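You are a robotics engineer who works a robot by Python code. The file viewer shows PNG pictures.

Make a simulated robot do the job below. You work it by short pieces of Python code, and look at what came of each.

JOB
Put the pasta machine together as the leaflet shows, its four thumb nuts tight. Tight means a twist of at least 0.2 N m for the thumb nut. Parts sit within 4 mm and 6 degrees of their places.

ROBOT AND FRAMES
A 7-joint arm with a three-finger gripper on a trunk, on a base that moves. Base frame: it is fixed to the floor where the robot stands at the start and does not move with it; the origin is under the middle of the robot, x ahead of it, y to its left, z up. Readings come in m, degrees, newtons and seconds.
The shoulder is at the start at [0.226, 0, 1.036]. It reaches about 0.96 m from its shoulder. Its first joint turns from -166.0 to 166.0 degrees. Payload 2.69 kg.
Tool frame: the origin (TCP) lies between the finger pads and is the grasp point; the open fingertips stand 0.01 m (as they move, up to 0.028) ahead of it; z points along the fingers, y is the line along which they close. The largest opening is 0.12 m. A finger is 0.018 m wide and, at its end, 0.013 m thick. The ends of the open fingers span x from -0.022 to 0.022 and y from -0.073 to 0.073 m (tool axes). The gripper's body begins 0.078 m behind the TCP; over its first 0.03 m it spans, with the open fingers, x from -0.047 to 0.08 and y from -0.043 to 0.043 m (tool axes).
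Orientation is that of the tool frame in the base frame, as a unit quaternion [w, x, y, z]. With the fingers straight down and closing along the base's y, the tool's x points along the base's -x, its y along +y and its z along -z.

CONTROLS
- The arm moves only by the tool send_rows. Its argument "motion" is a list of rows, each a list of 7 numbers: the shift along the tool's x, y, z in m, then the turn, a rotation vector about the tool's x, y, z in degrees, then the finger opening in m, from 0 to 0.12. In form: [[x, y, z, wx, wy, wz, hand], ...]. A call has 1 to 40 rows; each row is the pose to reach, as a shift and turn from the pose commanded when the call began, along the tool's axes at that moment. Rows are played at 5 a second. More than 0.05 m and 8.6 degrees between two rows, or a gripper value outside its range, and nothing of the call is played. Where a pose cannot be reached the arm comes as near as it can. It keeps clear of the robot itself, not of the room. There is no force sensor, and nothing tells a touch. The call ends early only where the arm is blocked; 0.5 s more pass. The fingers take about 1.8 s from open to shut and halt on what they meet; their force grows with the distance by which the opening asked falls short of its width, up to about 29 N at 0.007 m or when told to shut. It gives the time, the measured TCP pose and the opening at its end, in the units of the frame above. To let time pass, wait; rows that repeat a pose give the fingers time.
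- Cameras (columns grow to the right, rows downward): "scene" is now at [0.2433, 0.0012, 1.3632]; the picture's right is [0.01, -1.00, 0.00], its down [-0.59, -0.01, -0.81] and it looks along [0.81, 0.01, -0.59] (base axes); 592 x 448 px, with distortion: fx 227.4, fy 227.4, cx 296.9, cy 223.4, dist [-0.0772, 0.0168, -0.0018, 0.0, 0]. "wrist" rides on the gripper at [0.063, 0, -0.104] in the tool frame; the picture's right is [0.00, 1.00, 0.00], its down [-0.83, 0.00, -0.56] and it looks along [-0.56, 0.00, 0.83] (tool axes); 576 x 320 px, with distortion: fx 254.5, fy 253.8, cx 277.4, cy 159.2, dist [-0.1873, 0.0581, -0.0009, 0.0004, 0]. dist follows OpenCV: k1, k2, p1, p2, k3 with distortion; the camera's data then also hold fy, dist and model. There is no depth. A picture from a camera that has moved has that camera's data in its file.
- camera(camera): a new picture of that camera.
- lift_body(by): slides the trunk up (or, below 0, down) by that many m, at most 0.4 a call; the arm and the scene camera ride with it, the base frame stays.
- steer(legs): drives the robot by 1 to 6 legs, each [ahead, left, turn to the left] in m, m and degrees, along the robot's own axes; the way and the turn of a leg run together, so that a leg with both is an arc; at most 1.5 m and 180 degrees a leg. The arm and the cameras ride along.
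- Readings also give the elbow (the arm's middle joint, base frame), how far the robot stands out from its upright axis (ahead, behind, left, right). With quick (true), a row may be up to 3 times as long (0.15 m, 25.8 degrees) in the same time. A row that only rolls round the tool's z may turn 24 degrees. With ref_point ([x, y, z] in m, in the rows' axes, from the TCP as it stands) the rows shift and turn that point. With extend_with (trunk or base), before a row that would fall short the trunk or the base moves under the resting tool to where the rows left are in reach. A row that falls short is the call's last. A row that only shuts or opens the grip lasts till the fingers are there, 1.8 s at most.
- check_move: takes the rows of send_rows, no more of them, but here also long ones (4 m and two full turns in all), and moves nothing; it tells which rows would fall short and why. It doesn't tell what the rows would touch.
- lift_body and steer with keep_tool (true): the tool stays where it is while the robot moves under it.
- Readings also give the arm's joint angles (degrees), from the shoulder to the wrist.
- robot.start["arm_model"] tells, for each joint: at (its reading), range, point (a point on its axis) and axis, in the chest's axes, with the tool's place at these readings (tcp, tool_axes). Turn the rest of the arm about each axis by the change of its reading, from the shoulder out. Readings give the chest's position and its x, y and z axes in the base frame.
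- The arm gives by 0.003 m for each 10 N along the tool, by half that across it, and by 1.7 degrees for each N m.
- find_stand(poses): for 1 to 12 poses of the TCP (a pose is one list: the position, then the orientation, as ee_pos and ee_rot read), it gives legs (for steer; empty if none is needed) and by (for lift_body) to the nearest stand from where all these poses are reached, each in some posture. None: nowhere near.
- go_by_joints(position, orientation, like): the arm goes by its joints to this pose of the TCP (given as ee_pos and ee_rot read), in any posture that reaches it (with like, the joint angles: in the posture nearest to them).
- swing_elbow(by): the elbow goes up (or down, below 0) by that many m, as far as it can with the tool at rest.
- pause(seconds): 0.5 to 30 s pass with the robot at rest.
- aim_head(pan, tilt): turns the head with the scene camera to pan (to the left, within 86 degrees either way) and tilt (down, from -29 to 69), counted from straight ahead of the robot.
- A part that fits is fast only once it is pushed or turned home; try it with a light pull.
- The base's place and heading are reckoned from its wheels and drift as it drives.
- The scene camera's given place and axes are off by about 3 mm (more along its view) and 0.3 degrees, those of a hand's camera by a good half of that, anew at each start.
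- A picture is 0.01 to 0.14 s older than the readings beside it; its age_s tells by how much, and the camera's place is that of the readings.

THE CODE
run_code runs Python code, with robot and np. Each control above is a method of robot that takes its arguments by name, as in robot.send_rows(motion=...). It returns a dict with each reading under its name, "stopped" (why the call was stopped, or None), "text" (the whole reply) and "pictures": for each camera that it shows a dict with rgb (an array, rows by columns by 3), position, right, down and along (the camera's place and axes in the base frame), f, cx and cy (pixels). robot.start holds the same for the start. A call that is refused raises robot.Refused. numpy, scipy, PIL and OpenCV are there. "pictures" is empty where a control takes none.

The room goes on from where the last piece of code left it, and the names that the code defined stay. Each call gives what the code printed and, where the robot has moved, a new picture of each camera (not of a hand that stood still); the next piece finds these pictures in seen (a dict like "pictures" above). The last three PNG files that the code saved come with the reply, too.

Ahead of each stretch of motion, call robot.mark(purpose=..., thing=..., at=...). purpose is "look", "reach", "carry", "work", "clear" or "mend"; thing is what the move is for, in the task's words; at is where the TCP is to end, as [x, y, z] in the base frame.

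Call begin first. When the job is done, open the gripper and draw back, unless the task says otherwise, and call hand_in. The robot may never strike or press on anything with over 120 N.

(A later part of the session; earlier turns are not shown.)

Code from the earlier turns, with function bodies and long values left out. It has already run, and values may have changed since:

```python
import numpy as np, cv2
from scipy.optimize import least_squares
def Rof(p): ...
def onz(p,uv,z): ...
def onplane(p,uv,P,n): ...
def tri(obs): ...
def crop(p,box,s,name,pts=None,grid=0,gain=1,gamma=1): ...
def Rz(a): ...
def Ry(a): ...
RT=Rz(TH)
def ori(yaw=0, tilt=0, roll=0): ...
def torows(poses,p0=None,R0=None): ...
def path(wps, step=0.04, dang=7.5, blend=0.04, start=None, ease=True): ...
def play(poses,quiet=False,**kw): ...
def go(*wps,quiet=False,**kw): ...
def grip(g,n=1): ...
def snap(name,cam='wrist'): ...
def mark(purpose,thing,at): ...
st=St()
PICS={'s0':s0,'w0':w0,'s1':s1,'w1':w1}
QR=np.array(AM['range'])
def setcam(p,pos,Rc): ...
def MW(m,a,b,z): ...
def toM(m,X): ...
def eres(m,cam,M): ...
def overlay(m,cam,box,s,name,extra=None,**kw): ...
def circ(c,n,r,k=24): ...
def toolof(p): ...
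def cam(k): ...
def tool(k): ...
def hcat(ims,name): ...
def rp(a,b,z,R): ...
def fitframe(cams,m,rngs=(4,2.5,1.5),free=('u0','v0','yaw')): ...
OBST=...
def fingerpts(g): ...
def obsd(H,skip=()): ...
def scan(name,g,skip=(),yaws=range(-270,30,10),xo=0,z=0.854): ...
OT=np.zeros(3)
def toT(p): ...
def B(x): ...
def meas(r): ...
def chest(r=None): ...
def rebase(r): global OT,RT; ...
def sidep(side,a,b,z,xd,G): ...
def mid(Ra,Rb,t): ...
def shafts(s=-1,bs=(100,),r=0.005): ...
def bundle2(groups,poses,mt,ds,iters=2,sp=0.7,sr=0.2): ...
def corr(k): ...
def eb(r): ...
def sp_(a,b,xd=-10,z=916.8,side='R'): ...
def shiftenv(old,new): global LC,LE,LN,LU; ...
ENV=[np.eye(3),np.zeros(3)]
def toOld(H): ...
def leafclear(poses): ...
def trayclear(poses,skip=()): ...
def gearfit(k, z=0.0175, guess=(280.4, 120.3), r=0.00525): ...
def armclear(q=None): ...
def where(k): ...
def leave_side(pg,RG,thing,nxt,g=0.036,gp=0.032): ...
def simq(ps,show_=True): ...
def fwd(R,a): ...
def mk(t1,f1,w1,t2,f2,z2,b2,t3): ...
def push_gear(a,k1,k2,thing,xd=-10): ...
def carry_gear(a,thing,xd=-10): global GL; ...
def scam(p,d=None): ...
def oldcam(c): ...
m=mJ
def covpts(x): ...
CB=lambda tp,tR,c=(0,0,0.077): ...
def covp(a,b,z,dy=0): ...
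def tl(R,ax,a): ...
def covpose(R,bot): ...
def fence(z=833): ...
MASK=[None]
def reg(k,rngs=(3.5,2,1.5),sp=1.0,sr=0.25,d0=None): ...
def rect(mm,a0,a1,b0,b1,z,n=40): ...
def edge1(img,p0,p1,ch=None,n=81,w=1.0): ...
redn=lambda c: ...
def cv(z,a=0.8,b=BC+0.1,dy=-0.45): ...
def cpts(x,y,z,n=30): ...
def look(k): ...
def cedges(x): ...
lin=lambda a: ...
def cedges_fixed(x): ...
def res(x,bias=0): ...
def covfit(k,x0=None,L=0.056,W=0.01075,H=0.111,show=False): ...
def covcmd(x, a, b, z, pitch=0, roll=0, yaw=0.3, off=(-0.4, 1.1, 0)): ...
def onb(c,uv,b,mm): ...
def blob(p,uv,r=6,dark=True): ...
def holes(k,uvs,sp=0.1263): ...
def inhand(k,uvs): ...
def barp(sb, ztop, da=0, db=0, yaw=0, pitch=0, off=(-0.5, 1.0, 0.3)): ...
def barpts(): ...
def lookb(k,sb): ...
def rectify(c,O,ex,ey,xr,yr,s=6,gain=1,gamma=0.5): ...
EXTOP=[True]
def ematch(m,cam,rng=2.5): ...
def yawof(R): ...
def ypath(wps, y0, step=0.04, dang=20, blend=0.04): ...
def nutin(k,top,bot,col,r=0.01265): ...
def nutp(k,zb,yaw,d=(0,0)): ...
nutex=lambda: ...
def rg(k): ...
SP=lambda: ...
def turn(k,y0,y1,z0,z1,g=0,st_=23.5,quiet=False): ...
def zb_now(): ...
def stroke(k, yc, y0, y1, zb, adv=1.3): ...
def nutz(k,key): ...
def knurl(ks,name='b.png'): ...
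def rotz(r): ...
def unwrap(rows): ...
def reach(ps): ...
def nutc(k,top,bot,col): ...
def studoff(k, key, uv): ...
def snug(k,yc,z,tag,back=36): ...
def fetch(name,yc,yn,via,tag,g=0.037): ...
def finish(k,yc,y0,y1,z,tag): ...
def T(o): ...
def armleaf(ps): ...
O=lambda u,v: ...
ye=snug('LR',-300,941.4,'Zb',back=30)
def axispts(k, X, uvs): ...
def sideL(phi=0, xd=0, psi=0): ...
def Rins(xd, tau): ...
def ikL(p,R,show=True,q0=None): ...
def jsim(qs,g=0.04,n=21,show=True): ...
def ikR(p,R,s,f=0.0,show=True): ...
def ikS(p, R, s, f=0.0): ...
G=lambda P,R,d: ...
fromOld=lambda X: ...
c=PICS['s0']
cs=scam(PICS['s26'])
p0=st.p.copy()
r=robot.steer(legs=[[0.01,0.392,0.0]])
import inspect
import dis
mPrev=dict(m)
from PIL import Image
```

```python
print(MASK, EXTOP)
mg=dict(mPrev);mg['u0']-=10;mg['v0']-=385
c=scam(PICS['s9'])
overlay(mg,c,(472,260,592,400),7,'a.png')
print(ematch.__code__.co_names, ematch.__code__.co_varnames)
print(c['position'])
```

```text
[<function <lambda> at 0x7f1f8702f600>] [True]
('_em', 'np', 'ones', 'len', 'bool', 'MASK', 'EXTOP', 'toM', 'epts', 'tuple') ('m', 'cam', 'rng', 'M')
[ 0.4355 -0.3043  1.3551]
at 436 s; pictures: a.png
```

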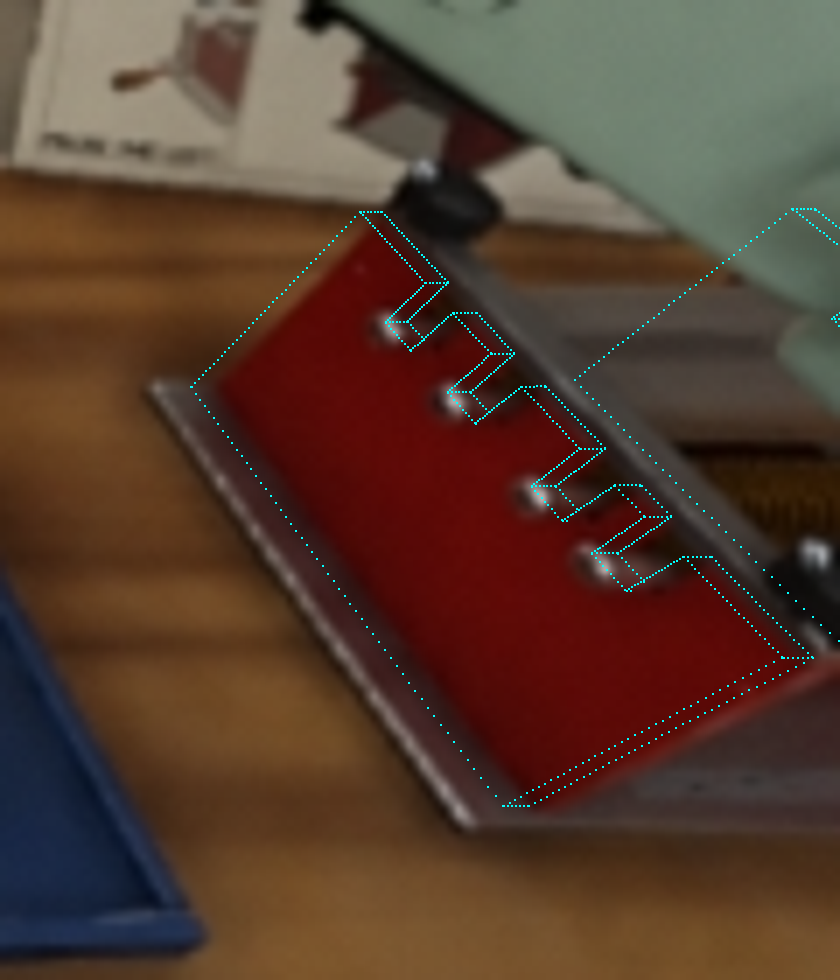

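```python
mg=dict(mPrev);mg['u0']-=11;mg['v0']-=394
MASK[0]=lambda uv,cam:(uv[:,1]>260+(uv[:,0]-520)*0.6+8)&(uv[:,0]<588)
mg2=fitframe([c],mg,rngs=(3,2,1.2))
print({k:round(float(mg2[k]),2) for k in('u0','v0','yaw')})
overlay(mg2,c,(472,260,592,400),7,'a.png')
cw=cam('w9')
print('knob',onz(cw,(68.5,14),0.847),'handle',onz(cw,(152,21.5),0.869))
crop(cw,(30,0,200,60),6).save('b.png')
```

```text
Traceback (most recent call last):
  File "code194", line 3, in <module>
    mg2=fitframe([c],mg,rngs=(3,2,1.2))
TypeError: 'NoneType' object is not subscriptable
at 436 s; pictures: none, as the robot has not moved
```

```python
import traceback
try:
    mg2=fitframe([c],mg,rngs=(3,2,1.2))
except Exception: traceback.print_exc()
dis.dis(ematch)
```

```text
Traceback (most recent call last):
  File "code195", line 3, in <module>
    mg2=fitframe([c],mg,rngs=(3,2,1.2))
  File "<string>", line 12, in fitframe
  File "<string>", line 10, in res
  File "<string>", line 57, in eres
  File "<string>", line 16, in proj
TypeError: 'NoneType' object is not subscriptable
  --           MAKE_CELL                4 (k)

   3           RESUME                   0

   4           LOAD_GLOBAL              1 (_em + NULL)
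               LOAD_FAST_LOAD_FAST      1 (m, cam)
               LOAD_FAST                2 (rng)
               CALL                     3
               STORE_FAST               3 (M)
               LOAD_GLOBAL              2 (np)
               LOAD_ATTR                5 (ones + NULL|self)
               LOAD_GLOBAL              7 (len + NULL)
               LOAD_FAST                3 (M)
               LOAD_CONST               1 (0)
               BINARY_SUBSCR
               CALL                     1
               LOAD_GLOBAL              8 (bool)
               CALL                     2
               STORE_DEREF              4 (k)

   5           LOAD_GLOBAL             10 (MASK)
               LOAD_CONST               1 (0)
               BINARY_SUBSCR
               POP_JUMP_IF_NONE        23 (to L1)
               LOAD_DEREF               4 (k)
               LOAD_GLOBAL             10 (MASK)
               LOAD_CONST               1 (0)
               BINARY_SUBSCR
               PUSH_NULL
               LOAD_FAST                3 (M)
               LOAD_CONST               2 (2)
               BINARY_SUBSCR
               LOAD_FAST                1 (cam)
               CALL                     2
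               UNARY_INVERT
               BINARY_OP               14 (&=)
               STORE_DEREF              4 (k)

   6   L1:     LOAD_GLOBAL             12 (EXTOP)
               LOAD_CONST               1 (0)
               BINARY_SUBSCR
               TO_BOOL
               POP_JUMP_IF_FALSE       41 (to L2)
               LOAD_DEREF               4 (k)
               LOAD_GLOBAL             15 (toM + NULL)
               LOAD_FAST                0 (m)
               LOAD_GLOBAL             17 (epts + NULL)
               LOAD_FAST_LOAD_FAST      3 (m, M)
               LOAD_CONST               1 (0)
               BINARY_SUBSCR
               LOAD_FAST                3 (M)
               LOAD_CONST               3 (1)
               BINARY_SUBSCR
               CALL                     3
               CALL                     2
               LOAD_CONST               0 (None)
               LOAD_CONST               0 (None)
               BUILD_SLICE              2
               LOAD_CONST               2 (2)
               BUILD_TUPLE              2
               BINARY_SUBSCR
               LOAD_CONST               4 (925)
               COMPARE_OP               2 (<)
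               BINARY_OP               14 (&=)
               STORE_DEREF              4 (k)

   7   L2:     LOAD_GLOBAL             19 (tuple + NULL)
               LOAD_FAST                4 (k)
               BUILD_TUPLE              1
               LOAD_CONST               5 (<code object <genexpr> at 0x7f1f8705c230, file "code142", line 7>)
               MAKE_FUNCTION
               SET_FUNCTION_ATTRIBUTE   8 (closure)
               LOAD_FAST                3 (M)
               GET_ITER
               CALL                     0
               CALL                     1
               RETURN_VALUE

Disassembly of <code object <genexpr> at 0x7f1f8705c230, file "code142", line 7>:
  --           COPY_FREE_VARS           1

   7           RETURN_GENERATOR
               POP_TOP
       L1:     RESUME                   0
               LOAD_FAST                0 (.0)
               GET_ITER
       L2:     FOR_ITER                 9 (to L3)
               STORE_FAST_LOAD_FAST    17 (x, x)
               LOAD_DEREF               2 (k)
               BINARY_SUBSCR
               YIELD_VALUE              0
               RESUME                   5
               POP_TOP
               JUMP_BACKWARD           11 (to L2)
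       L3:     END_FOR
               POP_TOP
               RETURN_CONST             0 (None)

  --   L4:     CALL_INTRINSIC_1         3 (INTRINSIC_STOPITERATION_ERROR)
               RERAISE                  1
ExceptionTable:
  L1 to L4 -> L4 [0] lasti
at 436 s; pictures: none, as the robot has not moved
```

```python
def fitm(cams,m0,rngs=(3,2,1.2),free=('u0','v0','yaw'),prior=None):
    mm=dict(m0)
    for g in rngs:
        Ms=[ematch(mm,c_,g) for c_ in cams]
        def res(x):
            k=dict(mm);k.update(zip(free,x))
            e=np.concatenate([eres(k,c_,M) for c_,M in zip(cams,Ms)])/(0.25*g)
            return np.r_[np.sign(e)*np.sqrt(np.log1p(e*e))*0.5,[(k[f]-m0[f])/s for f,s in (prior or {}).items()]]
        o=least_squares(res,[mm[f] for f in free]);mm.update(zip(free,map(float,o.x)))
    e=np.concatenate([eres(mm,c_,M) for c_,M in zip(cams,Ms)])
    print({f:round(mm[f],2) for f in free},len(e),'mad %.2f'%np.median(np.abs(e)))
    return mm
c9=scam(PICS['s9'])
MASK[0]=lambda uv,cam:~((uv[:,1]>260+(uv[:,0]-520)*0.6+8)&(uv[:,0]<588))
mg2=fitm([c9],mg,prior={'yaw':0.5})
overlay(mg2,c9,(472,260,592,400),7,'a.png')
cw=cam('w9')
print('knob',onz(cw,(68.5,14),0.847),'handle',onz(cw,(152,21.5),0.869))
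crop(cw,(30,0,200,60),6).save('b.png')
```

```text
{'u0': 675.38, 'v0': -930.74, 'yaw': -0.16} 145 mad 0.14
knob [ 0.9693 -0.5447  0.847 ] handle [ 0.8679 -0.5216  0.869 ]
Traceback (most recent call last):
  File "code196", line 19, in <module>
    crop(cw,(30,0,200,60),6).save('b.png')
    ~~~~^^^^^^^^^^^^^^^^^^^^
TypeError: crop() missing 1 required positional argument: 'name'
at 436 s; pictures: a.png
```

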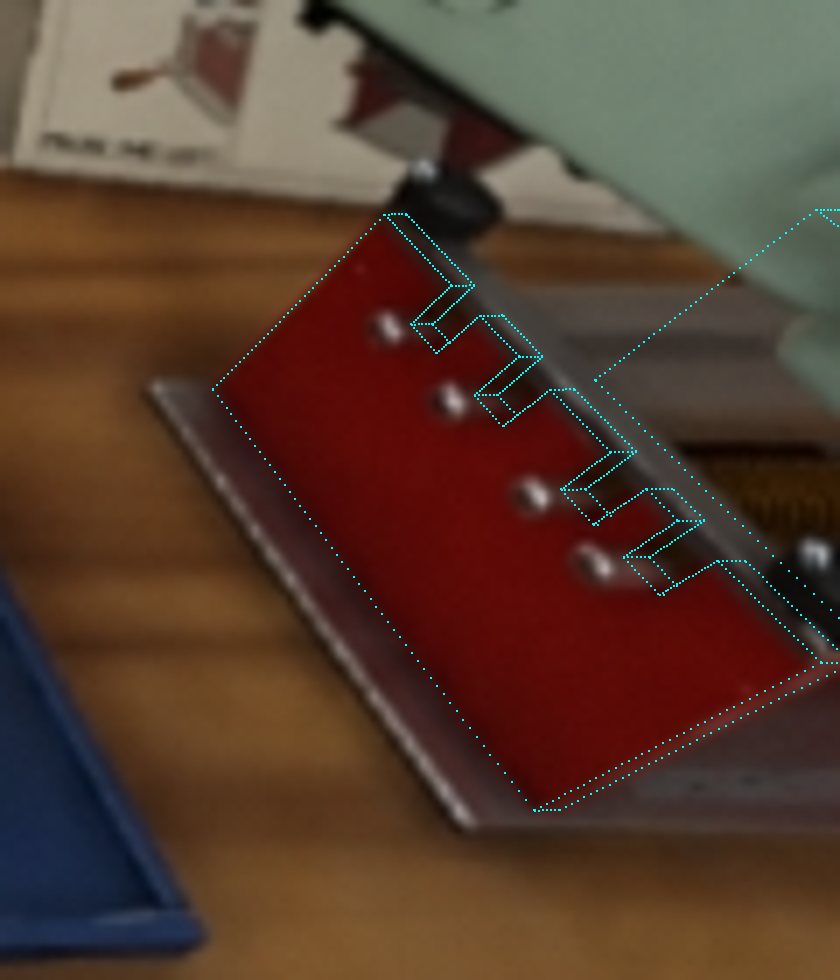

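```python
m.update({k:mg2[k] for k in('u0','v0','yaw')})
shiftenv(mPrev,m)
def sh(X):
    dR=Rz(m['yaw']-mPrev['yaw']);return dR@(np.array(X)-np.array([mPrev['u0'],mPrev['v0'],0])*1e-3)+np.array([m['u0'],m['v0'],0])*1e-3
KN=sh([0.9851,-0.1526,0.847]);HB=sh([0.979,-0.2625,0.8577]);PN=sh([0.9167,-0.2618,0.8856]);HD=sh([0.8865,-0.1304,0.869])
print(KN,HB,PN,HD)
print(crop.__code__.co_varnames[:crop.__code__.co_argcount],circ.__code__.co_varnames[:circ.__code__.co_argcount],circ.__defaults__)
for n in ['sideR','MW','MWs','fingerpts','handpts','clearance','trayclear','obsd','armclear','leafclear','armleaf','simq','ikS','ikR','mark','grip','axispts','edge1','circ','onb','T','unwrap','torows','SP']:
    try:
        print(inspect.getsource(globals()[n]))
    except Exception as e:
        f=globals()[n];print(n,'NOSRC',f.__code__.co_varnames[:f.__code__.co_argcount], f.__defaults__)
print(OBST)
```

```text
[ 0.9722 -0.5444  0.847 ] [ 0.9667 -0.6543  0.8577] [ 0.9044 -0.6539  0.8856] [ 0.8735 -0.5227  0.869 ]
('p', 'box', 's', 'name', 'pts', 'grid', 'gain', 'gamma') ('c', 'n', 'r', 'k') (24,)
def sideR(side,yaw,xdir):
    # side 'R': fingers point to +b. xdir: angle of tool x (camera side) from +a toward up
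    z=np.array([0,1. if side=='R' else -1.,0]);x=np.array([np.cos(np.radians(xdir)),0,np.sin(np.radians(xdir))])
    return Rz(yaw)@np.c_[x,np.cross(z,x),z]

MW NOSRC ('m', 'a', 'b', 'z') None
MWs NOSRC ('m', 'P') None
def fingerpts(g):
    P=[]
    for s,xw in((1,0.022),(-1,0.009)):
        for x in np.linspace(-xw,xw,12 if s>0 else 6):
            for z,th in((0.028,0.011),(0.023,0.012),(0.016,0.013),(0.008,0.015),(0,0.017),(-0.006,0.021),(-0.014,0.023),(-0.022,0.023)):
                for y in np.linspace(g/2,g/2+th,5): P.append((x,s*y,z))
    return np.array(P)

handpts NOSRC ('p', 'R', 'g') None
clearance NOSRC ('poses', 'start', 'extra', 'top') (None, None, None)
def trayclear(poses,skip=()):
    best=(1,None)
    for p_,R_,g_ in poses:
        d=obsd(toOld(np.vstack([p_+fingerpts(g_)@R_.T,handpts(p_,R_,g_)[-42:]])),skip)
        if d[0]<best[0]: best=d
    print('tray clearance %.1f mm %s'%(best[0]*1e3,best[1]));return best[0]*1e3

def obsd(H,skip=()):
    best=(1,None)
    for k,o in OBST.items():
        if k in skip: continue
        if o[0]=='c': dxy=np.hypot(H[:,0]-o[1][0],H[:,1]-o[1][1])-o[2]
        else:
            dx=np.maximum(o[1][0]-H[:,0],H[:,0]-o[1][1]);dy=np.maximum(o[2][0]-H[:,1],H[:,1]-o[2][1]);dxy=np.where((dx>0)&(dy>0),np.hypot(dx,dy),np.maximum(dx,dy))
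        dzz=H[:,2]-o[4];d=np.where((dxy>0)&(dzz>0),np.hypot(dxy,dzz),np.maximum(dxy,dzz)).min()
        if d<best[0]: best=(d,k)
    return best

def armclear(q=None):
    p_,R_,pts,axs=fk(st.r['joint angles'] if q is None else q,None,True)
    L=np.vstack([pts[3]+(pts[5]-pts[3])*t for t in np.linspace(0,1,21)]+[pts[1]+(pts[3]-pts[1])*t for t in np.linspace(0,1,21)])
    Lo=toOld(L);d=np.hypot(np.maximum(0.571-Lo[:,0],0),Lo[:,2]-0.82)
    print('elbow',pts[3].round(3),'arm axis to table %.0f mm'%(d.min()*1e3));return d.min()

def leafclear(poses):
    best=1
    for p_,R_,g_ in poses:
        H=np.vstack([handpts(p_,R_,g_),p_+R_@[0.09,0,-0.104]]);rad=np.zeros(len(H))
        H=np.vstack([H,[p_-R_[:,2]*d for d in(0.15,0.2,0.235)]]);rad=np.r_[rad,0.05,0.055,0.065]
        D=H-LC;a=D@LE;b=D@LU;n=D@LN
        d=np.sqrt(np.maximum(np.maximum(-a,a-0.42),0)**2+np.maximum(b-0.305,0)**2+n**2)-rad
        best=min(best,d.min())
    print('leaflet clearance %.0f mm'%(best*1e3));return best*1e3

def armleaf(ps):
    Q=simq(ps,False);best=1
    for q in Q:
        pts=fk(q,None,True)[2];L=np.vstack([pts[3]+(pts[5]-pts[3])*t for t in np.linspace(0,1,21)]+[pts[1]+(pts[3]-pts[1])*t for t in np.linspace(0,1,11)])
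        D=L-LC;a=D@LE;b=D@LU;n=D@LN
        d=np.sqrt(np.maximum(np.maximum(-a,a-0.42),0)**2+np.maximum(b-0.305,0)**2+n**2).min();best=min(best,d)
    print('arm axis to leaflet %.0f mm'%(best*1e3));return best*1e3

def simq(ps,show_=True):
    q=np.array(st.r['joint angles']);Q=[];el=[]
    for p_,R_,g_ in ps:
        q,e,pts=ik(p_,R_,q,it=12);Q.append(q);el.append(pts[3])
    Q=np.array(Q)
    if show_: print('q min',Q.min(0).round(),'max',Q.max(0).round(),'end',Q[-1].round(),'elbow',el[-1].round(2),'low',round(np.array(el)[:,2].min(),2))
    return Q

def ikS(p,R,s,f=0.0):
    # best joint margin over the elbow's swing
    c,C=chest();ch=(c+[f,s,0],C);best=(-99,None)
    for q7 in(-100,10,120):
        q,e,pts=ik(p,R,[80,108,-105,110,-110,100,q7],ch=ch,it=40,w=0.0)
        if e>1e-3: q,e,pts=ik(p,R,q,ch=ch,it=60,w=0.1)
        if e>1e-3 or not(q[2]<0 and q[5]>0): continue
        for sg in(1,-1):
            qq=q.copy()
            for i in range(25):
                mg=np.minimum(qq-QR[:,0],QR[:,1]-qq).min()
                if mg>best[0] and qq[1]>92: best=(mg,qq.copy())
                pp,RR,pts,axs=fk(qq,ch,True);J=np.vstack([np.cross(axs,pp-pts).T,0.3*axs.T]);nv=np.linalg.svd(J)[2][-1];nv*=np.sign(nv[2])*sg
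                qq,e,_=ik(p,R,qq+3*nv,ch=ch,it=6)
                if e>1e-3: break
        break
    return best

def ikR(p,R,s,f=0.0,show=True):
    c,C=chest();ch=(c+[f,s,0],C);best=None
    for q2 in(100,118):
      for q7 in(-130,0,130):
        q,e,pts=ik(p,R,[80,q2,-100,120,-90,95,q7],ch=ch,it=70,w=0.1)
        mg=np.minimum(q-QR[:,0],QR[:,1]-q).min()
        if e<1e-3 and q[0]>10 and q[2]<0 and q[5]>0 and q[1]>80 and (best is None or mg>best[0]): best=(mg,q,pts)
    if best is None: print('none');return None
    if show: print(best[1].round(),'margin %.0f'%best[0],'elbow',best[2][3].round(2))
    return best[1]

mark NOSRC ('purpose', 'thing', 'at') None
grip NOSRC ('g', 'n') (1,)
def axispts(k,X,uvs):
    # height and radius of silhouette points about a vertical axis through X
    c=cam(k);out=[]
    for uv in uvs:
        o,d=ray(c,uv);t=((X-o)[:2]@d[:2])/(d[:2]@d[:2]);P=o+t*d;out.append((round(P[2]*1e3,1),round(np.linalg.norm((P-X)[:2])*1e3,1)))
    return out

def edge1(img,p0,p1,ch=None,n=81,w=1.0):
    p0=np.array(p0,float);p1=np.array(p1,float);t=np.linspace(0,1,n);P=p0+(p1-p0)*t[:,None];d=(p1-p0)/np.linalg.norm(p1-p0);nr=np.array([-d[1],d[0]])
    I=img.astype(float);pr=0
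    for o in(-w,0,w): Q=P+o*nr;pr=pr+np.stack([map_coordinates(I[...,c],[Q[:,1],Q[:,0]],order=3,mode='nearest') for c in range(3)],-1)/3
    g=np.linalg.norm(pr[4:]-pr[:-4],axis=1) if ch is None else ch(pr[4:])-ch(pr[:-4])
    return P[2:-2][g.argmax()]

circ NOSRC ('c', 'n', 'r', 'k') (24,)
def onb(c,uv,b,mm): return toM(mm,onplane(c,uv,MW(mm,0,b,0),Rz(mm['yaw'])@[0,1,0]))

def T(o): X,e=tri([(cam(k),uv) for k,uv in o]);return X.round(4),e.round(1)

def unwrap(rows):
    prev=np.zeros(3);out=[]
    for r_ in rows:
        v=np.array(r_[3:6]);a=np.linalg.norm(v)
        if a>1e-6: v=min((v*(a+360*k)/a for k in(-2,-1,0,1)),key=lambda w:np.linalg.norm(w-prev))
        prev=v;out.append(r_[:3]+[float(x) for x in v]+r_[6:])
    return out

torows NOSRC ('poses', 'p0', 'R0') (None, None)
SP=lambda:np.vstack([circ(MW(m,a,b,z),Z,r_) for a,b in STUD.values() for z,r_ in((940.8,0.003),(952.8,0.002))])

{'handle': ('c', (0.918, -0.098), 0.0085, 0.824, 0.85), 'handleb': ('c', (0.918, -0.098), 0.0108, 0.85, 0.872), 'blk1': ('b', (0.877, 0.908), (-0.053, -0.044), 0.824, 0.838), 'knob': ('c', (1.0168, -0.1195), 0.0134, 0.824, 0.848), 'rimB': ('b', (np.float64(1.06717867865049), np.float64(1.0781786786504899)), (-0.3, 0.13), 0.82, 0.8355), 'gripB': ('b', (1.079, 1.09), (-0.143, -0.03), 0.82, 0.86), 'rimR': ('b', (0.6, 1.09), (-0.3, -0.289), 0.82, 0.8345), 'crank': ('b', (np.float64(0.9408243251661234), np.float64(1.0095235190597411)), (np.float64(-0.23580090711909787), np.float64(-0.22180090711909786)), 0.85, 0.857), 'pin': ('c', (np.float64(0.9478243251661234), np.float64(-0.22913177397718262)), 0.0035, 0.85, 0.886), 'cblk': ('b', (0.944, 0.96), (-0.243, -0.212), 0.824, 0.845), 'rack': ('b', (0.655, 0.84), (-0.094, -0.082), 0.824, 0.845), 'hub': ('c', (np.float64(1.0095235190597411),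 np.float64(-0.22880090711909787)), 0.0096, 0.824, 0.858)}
at 436 s; pictures: none, as the robot has not moved
```

```python
print(QR.T)
S4=MW(m,m['c4'],101.7,916.8);print(S4)
for xd in (0,45,90,135,180,205,228,250,270,315):
    row=[]
    for tau in(-30,-20,-10,0,10,20,30):
        R_=Rins(xd,tau);p_=MW(m,m['c4'],92,916.8)-R_@np.array([-0.009*np.sign(-tau)*min(1,abs(tau)/20),0,0.03])
        b=ikS(p_,R_,0);row.append('%3.0f/%4.0f'%(b[0],b[1][6]) if b[1] is not None else '   --   ')
    print(xd,' '.join(row))
```

```text
[[-164.  -66. -147.    2. -164. -115. -172.]
 [ 164.  124.  147.  147.  164.  115.  172.]]
[ 0.7136 -0.8291  0.9168]
0    --       --      1/  54   7/  48   6/  52   4/  55   3/  55
45    --       --      2/ 105   7/  93   8/  88   8/  86   8/  82
90    --       --      3/ 148   7/ 138  11/ 127  16/ 117  19/ 108
135    --       --      4/-166   2/-170   0/ 170   3/ 169   7/ 165
180   4/-125   4/-125   5/-128   7/-132   1/-126    --       --   
205   6/-110   6/-108   7/-108   7/-107   1/ -97    --       --   
228   9/ -96   8/ -92   9/ -89   7/ -85   2/ -73    --       --   
250  13/ -84  12/ -77  11/ -71   7/ -62   4/ -52    --       --   
270  19/ -72  16/ -63  11/ -53   7/ -42   3/ -32    --       --   
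315   7/ -15   5/  -6   5/  -1   7/   3   4/  15    --       --
at 436 s; pictures: none, as the robot has not moved
```

```python
def fpts(g):
    P=[]
    for s,xs in((1,np.r_[np.linspace(-0.022,-0.004,10),np.linspace(0.004,0.022,10)]),(-1,np.linspace(-0.009,0.009,10))):
        for x in xs:
            for z in np.arange(0.030,-0.023,-0.002):
                th=np.interp(z,[-0.022,-0.014,-0.006,0,0.008,0.016,0.023,0.030],[.023,.023,.021,.017,.015,.013,.012,.011])
                for y in np.linspace(g/2,g/2+th,6): P.append((x,s*y,z))
    return np.array(P)
def leftclear(p_,R_,g_,knob=False,hub=False):
    M=toM(m,p_+fpts(g_)@R_.T);a,b,z=M.T;o={}
    def cyl(a0,z0,r_,b1):
        d1=np.hypot(a-a0,z-z0)-r_;d2=b-b1;return np.where((d1>0)&(d2>0),np.hypot(d1,d2),np.maximum(d1,d2)).min()
    for c_ in('c1','c2','c3'): o[c_]=cyl(m[c_],916.8,5,103.7)
    if knob: o['knob']=cyl(m['c4'],916.8,14.3,107.5)
    o['plate']=(b-np.where(z>932,85.7,82.7)).min()
    d1=np.hypot(np.abs(a)-63.2,b-78.6)-12.6;d2=np.maximum(940.8-z,z-956);o['nut']=np.where((d1>0)&(d2>0),np.hypot(d1,d2),np.maximum(d1,d2)).min()
    k=min(o,key=o.get);return round(float(o[k]),1),k
def hold(tau,x0,hmin):
    # part's foot centre in the tool frame, when the axis passes x0 at the tips and the lowest finger corner is hmin over the foot
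    d=np.array([np.sin(np.radians(tau)),0,np.cos(np.radians(tau))]);P=np.array([x0,0,0.03])
    deep=max((np.array([x,0,0.03])-P)@d for x in(-0.022,0.022))
    return P+d*(deep+hmin)
for xd in(205,215,228):
  for tau in(-12,-17,-22):
    row=[]
    for x0 in(0,-0.003,-0.006,-0.009):
        R_=Rins(xd,tau);F=hold(tau,x0,0.003);p_=MW(m,m['c4'],83.2,916.8)-R_@F
        row.append((leftclear(p_,R_,0.0286),leftclear(p_,R_,0.036)[0]))
    wz=(p_-R_[:,2]*0.235)
    p2=p_+[0,0.03,0]
    print(xd,tau,row,'wrist',wz.round(3),'margin %.1f %.1f'%(ikS(p_,R_,0)[0],ikS(p2,R_,0)[0]))
```

```text
205 -12 [((3.2, 'plate'), 3.2), ((3.2, 'plate'), 3.2), ((3.2, 'plate'), 3.2), ((1.8, 'c3'), 3.2)] wrist [ 0.756 -0.581  0.936] margin 6.9 4.4
205 -17 [((3.5, 'plate'), 3.5), ((3.5, 'plate'), 3.5), ((3.5, 'plate'), 3.5), ((2.2, 'c3'), 3.5)] wrist [ 0.777 -0.585  0.946] margin 6.4 4.0
205 -22 [((3.5, 'plate'), 3.5), ((3.5, 'plate'), 3.5), ((3.5, 'plate'), 3.5), ((2.6, 'c3'), 3.5)] wrist [ 0.797 -0.591  0.955] margin 6.0 3.9
215 -12 [((3.2, 'plate'), 3.2), ((3.2, 'plate'), 3.2), ((1.7, 'c3'), 2.3), ((-1.3, 'c3'), -0.2)] wrist [ 0.752 -0.581  0.943] margin 7.8 5.1
215 -17 [((3.5, 'plate'), 3.5), ((3.5, 'plate'), 3.5), ((2.0, 'c3'), 2.6), ((-0.9, 'c3'), 0.1)] wrist [ 0.771 -0.585  0.956] margin 7.4 5.4
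215 -22 [((3.5, 'plate'), 3.5), ((3.5, 'plate'), 3.5), ((2.4, 'c3'), 3.0), ((-0.4, 'c3'), 0.5)] wrist [ 0.789 -0.591  0.969] margin 6.8 4.8
228 -12 [((3.2, 'plate'), 3.2), ((0.7, 'c3'), 0.7), ((-2.2, 'c3'), -2.1), ((-4.5, 'c3'), -4.1)] wrist [ 0.745 -0.581  0.951] margin 9.1 6.2
228 -17 [((3.5, 'plate'), 3.5), ((1.0, 'c3'), 1.0), ((-1.9, 'c3'), -1.8), ((-4.4, 'c3'), -4.1)] wrist [ 0.76  -0.585  0.968] margin 8.8 6.3
228 -22 [((3.5, 'plate'), 3.5), ((1.3, 'c3'), 1.3), ((-1.5, 'c3'), -1.4), ((-4.1, 'c3'), -3.9)] wrist [ 0.775 -0.591  0.984] margin 8.6 6.6
at 436 s; pictures: none, as the robot has not moved
```

```python
TAU=-12;XD=228;RK=Rins(XD,TAU);FK=hold(TAU,0.0,0.003)+[0,0.001,0];print(FK)
Rp=ori(205)@Ry(-TAU)
foot=np.array([KN[0],KN[1],0.824+0.0013])
pk=foot-Rp@FK;print(pk,Rp@np.array([np.sin(np.radians(TAU)),0,np.cos(np.radians(TAU))]))
hov=pk+[0,0,0.045]
ps=path([(mid(st.p,hov)+[0,0,0.015] if False else (st.p+hov)/2+[0,0,0.02],ori(145)@Ry(6),0.044),(hov,Rp,0.046)],dang=8.4)
print(len(ps));reach(ps);simq(ps);trayclear(ps);leafclear(ps);armleaf(ps)
pin_=MW(m,m['c4'],83.2,916.8)-RK@FK;nb=Rz(m['yaw'])@np.array([0,1.,0])
pre=pin_+nb*0.028
full=ps+path([(pk,Rp,0.046),(pk+[0,0,0.05],Rp,0.03),(pre+[0.03,0.03,0.03],RK,0.03),(pre,RK,0.03),(pin_,RK,0.03)],start=(hov,Rp,0.046))
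reach(full);Q=simq(full);print(Q[::4].round())
```

```text
[-0.0016  0.001   0.0374]
[ 0.9661 -0.5461  0.8622] [ 0. -0. -1.]
16
16 every row is in reach
q min [ 69.  91. -75.  86. -88.  93.  -8.] max [ 89. 111. -65. 117. -60. 103. 127.] end [ 69.  91. -75.  86. -88.  93.  -8.] elbow [ 0.58 -0.64  1.04] low 1.04
tray clearance 31.7 mm knob
leaflet clearance 240 mm
arm axis to leaflet 316 mm
39 would fall short: row 34, 35, 36, 37 (row 34: the arm would meet the robot's body; short by 0.007 m and 3.0 degrees; another posture of the arm reaches the last pose; with extend_with the robot looks for a place from which the rows are in reach)
q min [  66.   89. -128.   80. -137.   92.  -84.] max [ 89. 124. -65. 121. -60. 115. 127.] end [  83.  123. -128.  118. -137.  100.  -84.] elbow [ 0.49 -0.62  1.2 ] low 1.03
[[  89.  111.  -65.  117.  -60.  101.  127.]
 [  81.  105.  -69.  111.  -72.  103.   93.]
 [  76.  100.  -71.  104.  -81.  101.   56.]
 [  73.   94.  -74.   94.  -87.   96.   17.]
 [  70.   89.  -76.   87.  -90.   92.   -8.]
 [  67.   96.  -79.   81.  -88.  104.  -22.]
 [  66.  103.  -88.   82.  -93.  114.  -43.]
 [  68.  111. -101.   91.  -99.  115.  -61.]
 [  73.  118. -111.  107. -113.  113.  -75.]
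 [  80.  124. -124.  121. -132.  105.  -83.]]
at 436 s; pictures: scene, wrist
```

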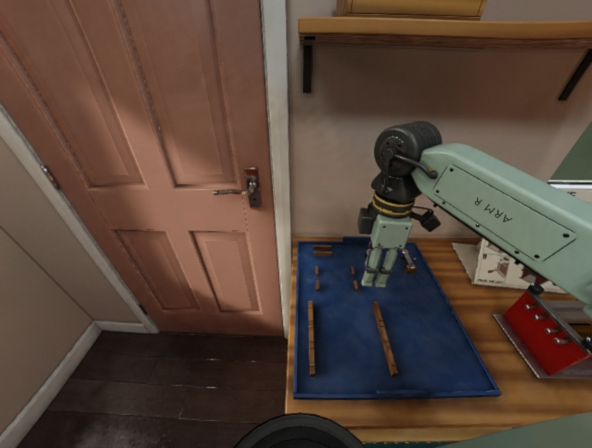

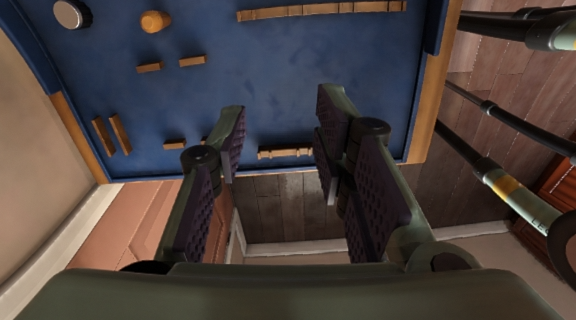

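```python
def rch(ps):
    if len(ps)>40: ps=[ps[i] for i in np.linspace(0,len(ps)-1,40).round().astype(int)]
    return robot.check_move(motion=unwrap(torows(ps)))['text'][:110]
def trial(xd,tau,x0,yaw=205,hmin=0.003,bend=83.2,via=(0.03,0.01,0.03),out=0.024):
    RK=Rins(xd,tau);FK=hold(tau,x0,hmin)+[0,0.001,0];Rp=ori(yaw)@Ry(-tau);pk=foot-Rp@FK
    pin_=MW(m,m['c4'],bend,916.8)-RK@FK;pre=MW(m,m['c4'],83.2,916.8)-RK@FK+nb*out
    A=path([(pk+[0,0,0.04],Rp,0.046)],dang=14,step=0.06,ease=False)
    B=path([(pre+via,RK,0.03),(pre,RK,0.03),(pin_,RK,0.03)],start=(pk+[0,0,0.04],Rp,0.046))
    print(xd,tau,x0,leftclear(pin_,RK,0.0286),leftclear(pin_,RK,0.036)[0],len(A+B),rch(A+B))
for xd,tau,x0 in((228,-12,0),(228,-22,0),(228,-30,0),(238,-22,0.003),(238,-30,0.003),(250,-22,0.004),(270,-22,0),(215,-22,0),(205,-15,0),(180,0,0),(0,0,0)):
    trial(xd,tau,x0)
```

```text
228 -12 0 (3.2, 'plate') 3.2 29 would fall short: row 25 (row 25: the arm would meet the robot's body; short by 0.007 m and 3.0 degrees; anoth
228 -22 0 (3.5, 'plate') 3.5 29 every row is in reach
228 -30 0 (3.5, 'plate') 3.5 29 every row is in reach
238 -22 0.003 (3.2, 'c3') 3.3 29 every row is in reach
238 -30 0.003 (3.5, 'plate') 3.5 29 every row is in reach
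250 -22 0.004 (-0.7, 'c3') -0.6 28 every row is in reach
270 -22 0 (-4.4, 'c3') -4.7 26 every row is in reach
215 -22 0 (3.5, 'plate') 3.5 31 every row is in reach
205 -15 0 (3.5, 'plate') 3.5 31 would fall short: row 29 (row 29: the arm would meet the robot's body; short by 0.019 m and 8.0 degrees; anoth
180 0 0 (0.5, 'plate') 0.5 34 would fall short: row 30, 31, 32, 33, 34 (row 30: the arm would meet the robot's body; short by 0.008 m and 4.
0 0 0 (-0.6, 'nut') -4.0 24 every row is in reach
at 436 s; pictures: scene, wrist
```

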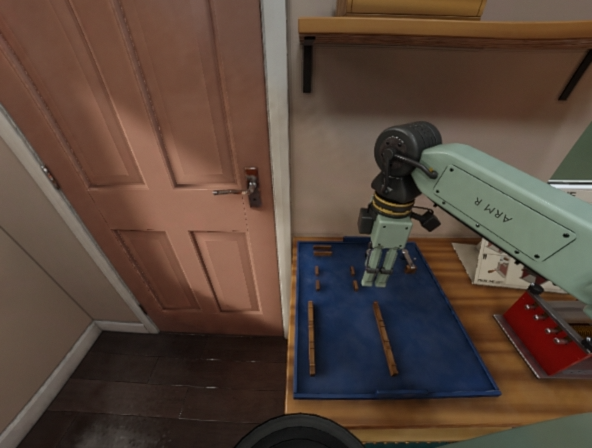

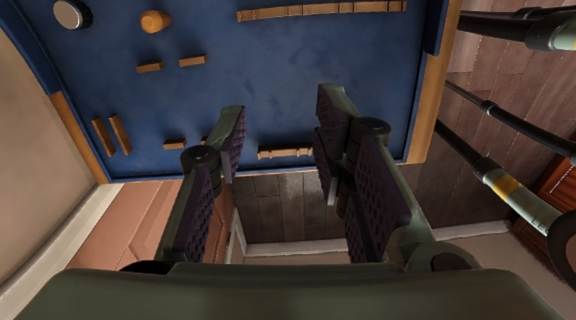

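```python
TAU=-22;XD=225;trial(XD,TAU,-0.0015)
RK=Rins(XD,TAU);FK=hold(TAU,-0.0015,0.003)+[0,0.001,0];Rp=ori(205)@Ry(-TAU);pk=foot-Rp@FK
hov=pk+[0,0,0.042]
ps=path([((st.p+hov)/2+[0,0,0.02],ori(145)@Ry(11),0.044),(hov,Rp,0.046)],dang=8.4)
print(len(ps))
if reach(ps) and trayclear(ps)>10:
    mark('reach','knob',pk);play(ps);snap('k1')
    Image.fromarray(PICS['k1']['rgb']).resize((1152,640),Image.LANCZOS).save('a.png')
```

```text
225 -22 -0.0015 (3.5, 'plate') 3.5 30 every row is in reach
16
16 every row is in reach
tray clearance 29.3 mm knob
t 440.0 stop None p [ 0.9625 -0.5468  0.9078] err mm [-0.4  0.9  1.4] rot [0.32 0.07 0.45] g 0.0449 q [75.7, 87.5, -73.5, 93.0, -88.2, 84.8, -8.2] trunk 0.007
at 440 s; pictures: scene, wrist, a.png
```

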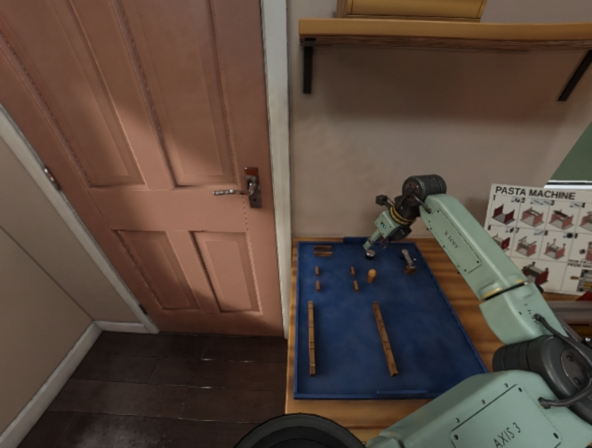

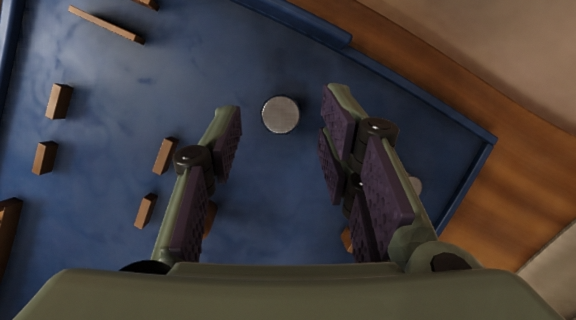

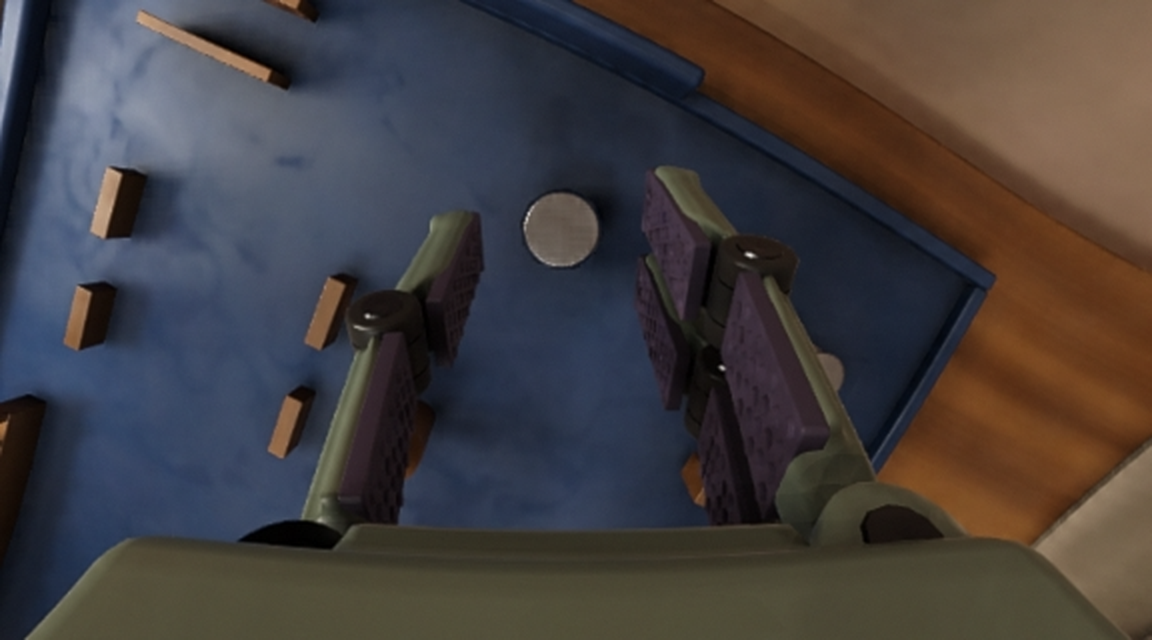

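```python
def ring(k,uv,r0,r1,angs=np.arange(0,360,10),ch=None):
    img=PICS[k]['rgb'];uv=np.array(uv,float)
    return np.array([edge1(img,uv+r0*np.array([np.cos(t),np.sin(t)]),uv+r1*np.array([np.cos(t),np.sin(t)]),ch,w=0.5) for t in np.radians(angs)])
def fitcirc(P):
    o=least_squares(lambda x:np.hypot(P[:,0]-x[0],P[:,1]-x[1])-x[2],[P[:,0].mean(),P[:,1].mean(),np.ptp(P[:,0])/2],loss='soft_l1',f_scale=2e-4);return o.x,np.median(np.abs(o.fun))
c1=cam('k1');E=ring('k1',(280.3,114.7),14,22,ch=lambda a:-a.mean(1))
for z in(0.845,0.847,0.849):
    P=np.array([onz(c1,uv,z) for uv in E]);print(z,fitcirc(P))
print(KN,T([('k1',(280.3,114.7)),('w9',(68.2,13.8))]))
crop(c1,(250,85,310,145),12,'a.png',pts=None)
crop(cam('w9'),(40,0,110,45),12,'b.png',pts=None)
print(c1['position'],toolof(PICS['k1'])[0],PICS['k1']['tcp'])
```

```text
0.845 (array([ 0.975 , -0.5431,  0.0131]), np.float64(6.659928944637884e-05))
0.847 (array([ 0.9751, -0.5431,  0.013 ]), np.float64(6.58881875773296e-05))
0.849 (array([ 0.9751, -0.543 ,  0.0128]), np.float64(6.517682667581647e-05))
[ 0.9722 -0.5444  0.847 ] (array([ 0.9748, -0.5445,  0.8405]), array([1.4, 1.1]))
[ 0.9793 -0.5387  1.0272] [ 0.9629 -0.5476  0.9064] [ 0.9625 -0.5468  0.9078]
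at 440 s; pictures: a.png, b.png
```

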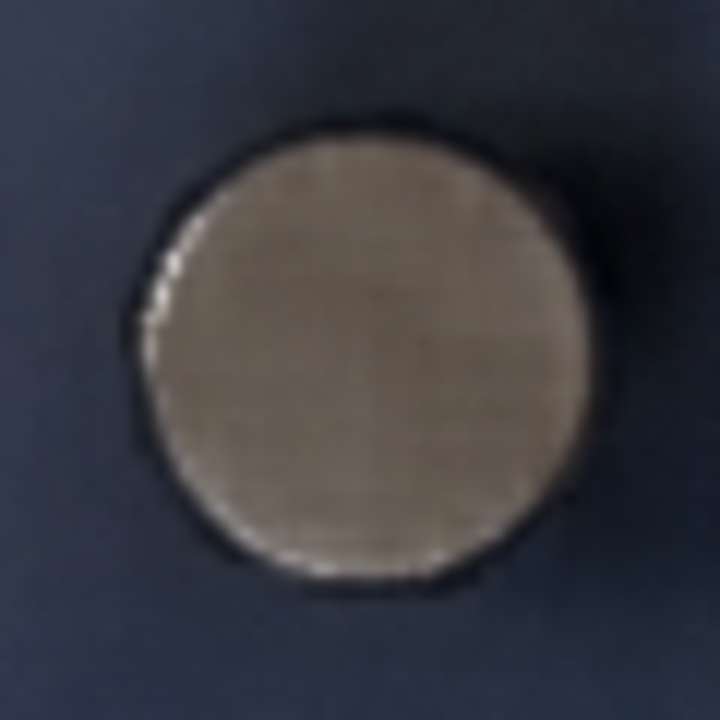

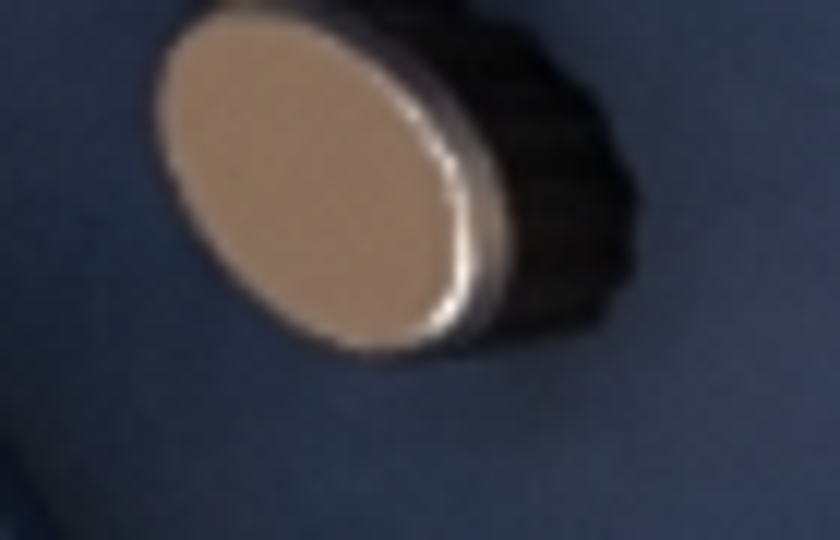

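```python
print(T([('k1',(280.3,114.5)),('w9',(65.6,14.6))]))
foot=np.array([0.9751,-0.5431,0.8245]);pk=foot-Rp@FK
ps=path([(pk+[0,0,0.02],Rp,0.042),(pk,Rp,0.038,0.012)],blend=0.005)
print(len(ps),trayclear(ps,skip=('knob',)))
play(ps);snap('k2');grip(0.0);snap('k3')
hcat([crop(cam(k),(210,70,350,210),5,'t.png') for k in('k2','k3')],'a.png') if False else None
Image.fromarray(np.hstack([PICS[k]['rgb'][60:220,200:360] for k in('k2','k3')])).resize((1280,640),Image.LANCZOS).save('a.png')
```

```text
(array([ 0.975 , -0.5441,  0.8444]), array([1.1, 0.9]))
tray clearance 20.3 mm rimB
4 20.31880504831128
t 441.3 stop None p [ 0.9646 -0.5455  0.8661] err mm [-1.1  0.8  2.5] rot [0.44 0.07 0.47] g 0.0389 q [76.2, 84.3, -76.8, 94.0, -91.2, 81.8, -8.5] trunk 0.007
t 442.0 stop None p [ 0.9646 -0.5455  0.866 ] err mm [-1.1  0.8  2.4] rot [0.25 0.09 0.18] g 0.0285 q [76.2, 84.3, -76.8, 94.0, -91.3, 81.8, -8.5] trunk 0.007
at 442 s; pictures: scene, wrist, a.png
```

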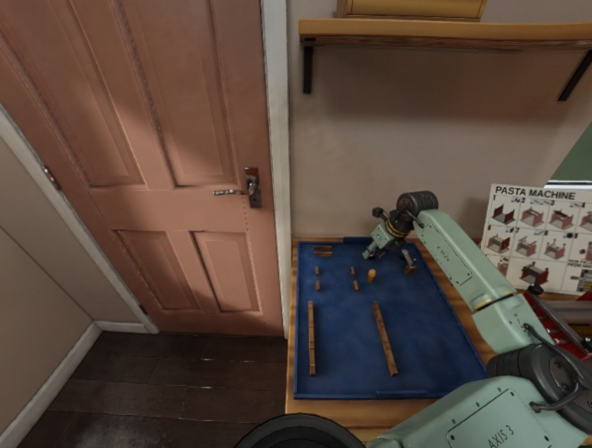

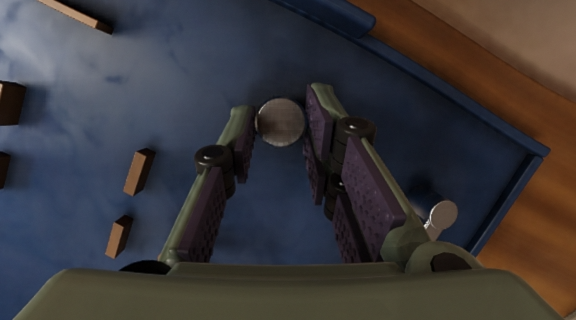

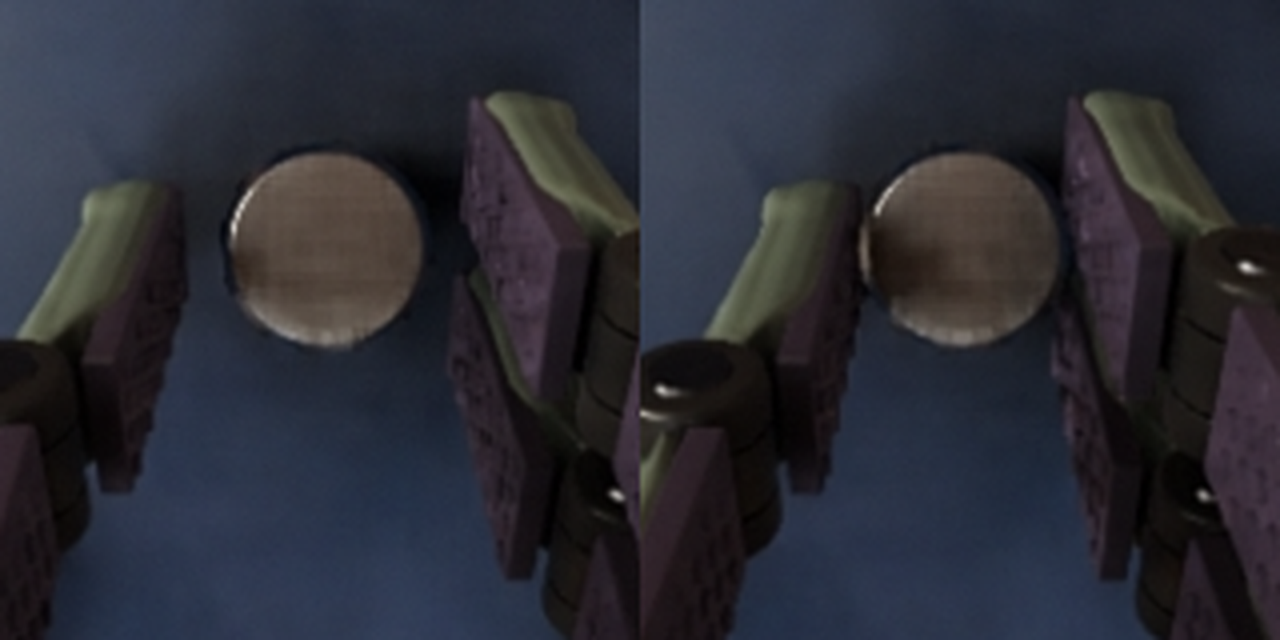

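```python
dK=np.array([np.sin(np.radians(TAU)),0,np.cos(np.radians(TAU))])
def capin(k,uv0=(280.5,122),rcap=0.013):
    E=ring(k,uv0,20,28,ch=lambda a:-a.mean(1));c_=cam(k);p_,R_=tool(k)
    # plane normal to the knob's axis at the distance where the cap has its radius
    out=None
    for h in(0.023,):
        P=np.array([(onplane(c_,uv,p_+R_@(FK-dK*h),R_@dK)-p_)@R_ for uv in E]);ex=np.cross([0,1,0],dK)
        Q=np.c_[(P-FK)@ex,(P-FK)[:,1]];x,md=fitcirc(Q);print(k,'cap offset (x,y) and radius mm',(x*1e3).round(2),'mad %.2f'%(md*1e3))
    return x
capin('k2');capin('k3')
pin_=MW(m,m['c4'],83.2,916.8)-RK@FK;pre=pin_+nb*0.026
ps=path([(pk+[0,0,0.055],Rp,0.0),(pre+[0.035,0.012,0.035],RK,0.0),(pre,RK,0.0,0.02)],dang=8.4)
print(len(ps));reach(ps);Q=simq(ps);pg=[(a,b,0.0286) for a,b,_ in ps]
trayclear(pg,skip=('knob',));leafclear(pg);armleaf(ps)
print(min(leftclear(*x) for x in pg[-10:]))
print(np.array([np.r_[toM(m,a+b@FK)] for a,b,_ in ps]).round())
```

```text
k2 cap offset (x,y) and radius mm [ 0.44 -0.03 12.92] mad 0.04
k3 cap offset (x,y) and radius mm [ 0.42 -0.43 12.93] mad 0.07
21
21 every row is in reach
q min [  69.   86. -120.   80. -127.   83.  -94.] max [ 83. 121. -73. 115. -85. 115.  -8.] end [  83.  120. -120.  115. -127.  106.  -91.] elbow [ 0.49 -0.63  1.19] low 1.01
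tray clearance 16.2 mm pin
leaflet clearance 124 mm
arm axis to leaflet 298 mm
(20.0, 'c3')
[[299. 388. 848.]
 [291. 381. 877.]
 [277. 368. 882.]
 [260. 352. 884.]
 [244. 335. 887.]
 [228. 319. 890.]
 [212. 302. 894.]
 [197. 284. 898.]
 [182. 267. 902.]
 [168. 250. 907.]
 [154. 233. 913.]
 [141. 216. 918.]
 [128. 199. 924.]
 [116. 182. 929.]
 [104. 166. 935.]
 [ 93. 150. 941.]
 [ 82. 135. 947.]
 [ 71. 123. 946.]
 [ 57. 116. 936.]
 [ 43. 111. 922.]
 [ 38. 109. 917.]]
at 442 s; pictures: scene, wrist
```

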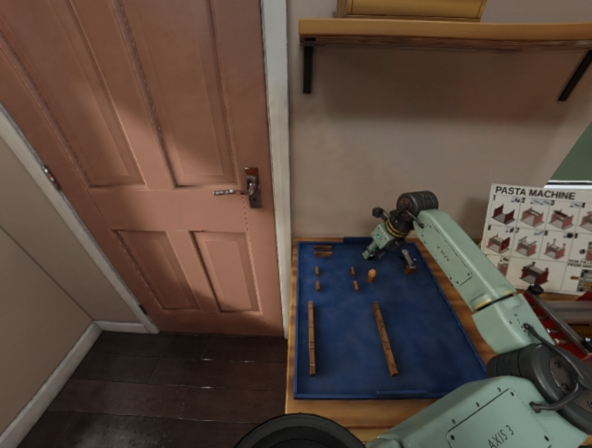

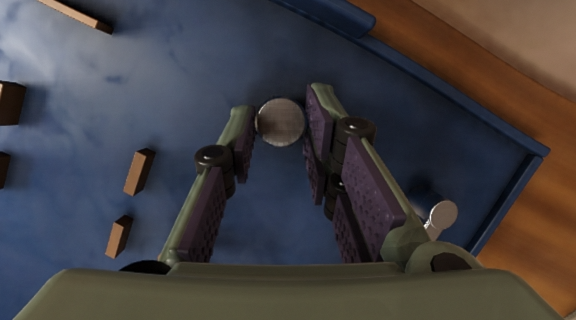

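```python
via=MW(m,m['c4']+20,119,916.8+19)-RK@FK
ps=path([(pk+[0,0,0.075],Rp,0.0),(via+[0.03,0.02,0.02],RK,0.0),(via,RK,0.0,0.025)],dang=8.4)
pg=[(a,b,0.0286) for a,b,_ in ps]
print(len(ps),min(leftclear(*x) for x in pg[-10:]))
if reach(ps) and trayclear(pg,skip=('knob',))>15:
    mark('carry','knob',pin_);play(ps);snap('k4');snap('sk4','scene')
    Image.fromarray(PICS['k4']['rgb']).resize((1152,640),Image.LANCZOS).save('a.png')
```

```text
21 (34.3, 'nut')
21 would fall short: row 18 (row 18: the arm would meet the robot's body; short by 0.018 m and 8.0 degrees; another posture of the arm reaches the last pose; with extend_with the robot looks for a place from which the rows are in reach)
at 442 s; pictures: scene, wrist
```

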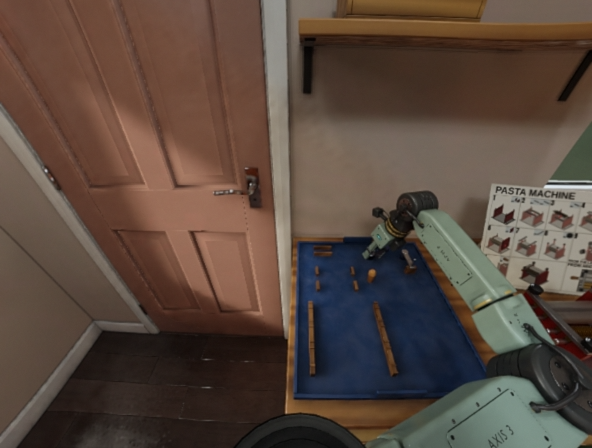

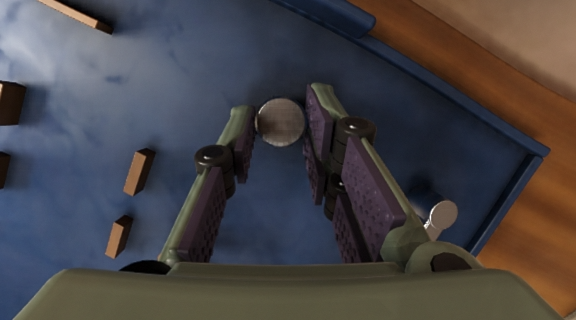

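```python
via=MW(m,m['c4']+20,116,916.8+19)-RK@FK
ps=path([(pk+[0,0,0.075],Rp,0.0),(via,RK,0.0,0.035)],dang=8.4)
pg=[(a,b,0.0286) for a,b,_ in ps]
print(len(ps),min(leftclear(*x) for x in pg[-10:]))
print(np.array([np.r_[toM(m,a+b@FK)] for a,b,_ in ps[-6:]]).round())
if reach(ps) and reach(ps+path([(pre,RK,0.),(pin_,RK,0.)],start=(via,RK,0.))) and trayclear(pg,skip=('knob',))>15:
    mark('carry','knob',pin_);play(ps);snap('k4');snap('sk4','scene')
    Image.fromarray(PICS['k4']['rgb']).resize((1152,640),Image.LANCZOS).save('a.png')
```

```text
19 (31.5, 'nut')
[[111. 187. 920.]
 [ 98. 170. 924.]
 [ 86. 154. 927.]
 [ 74. 138. 931.]
 [ 62. 122. 934.]
 [ 58. 116. 936.]]
19 every row is in reach
21 every row is in reach
tray clearance 20.9 mm pin
t 446.3 stop None p [ 0.7408 -0.7755  0.9448] err mm [0.8 0.3 1.3] rot [0.32 0.26 0.6 ] g 0.0285 q [84.0, 114.8, -111.5, 113.4, -130.4, 112.0, -97.7] trunk 0.007
at 446 s; pictures: scene, wrist, a.png
```

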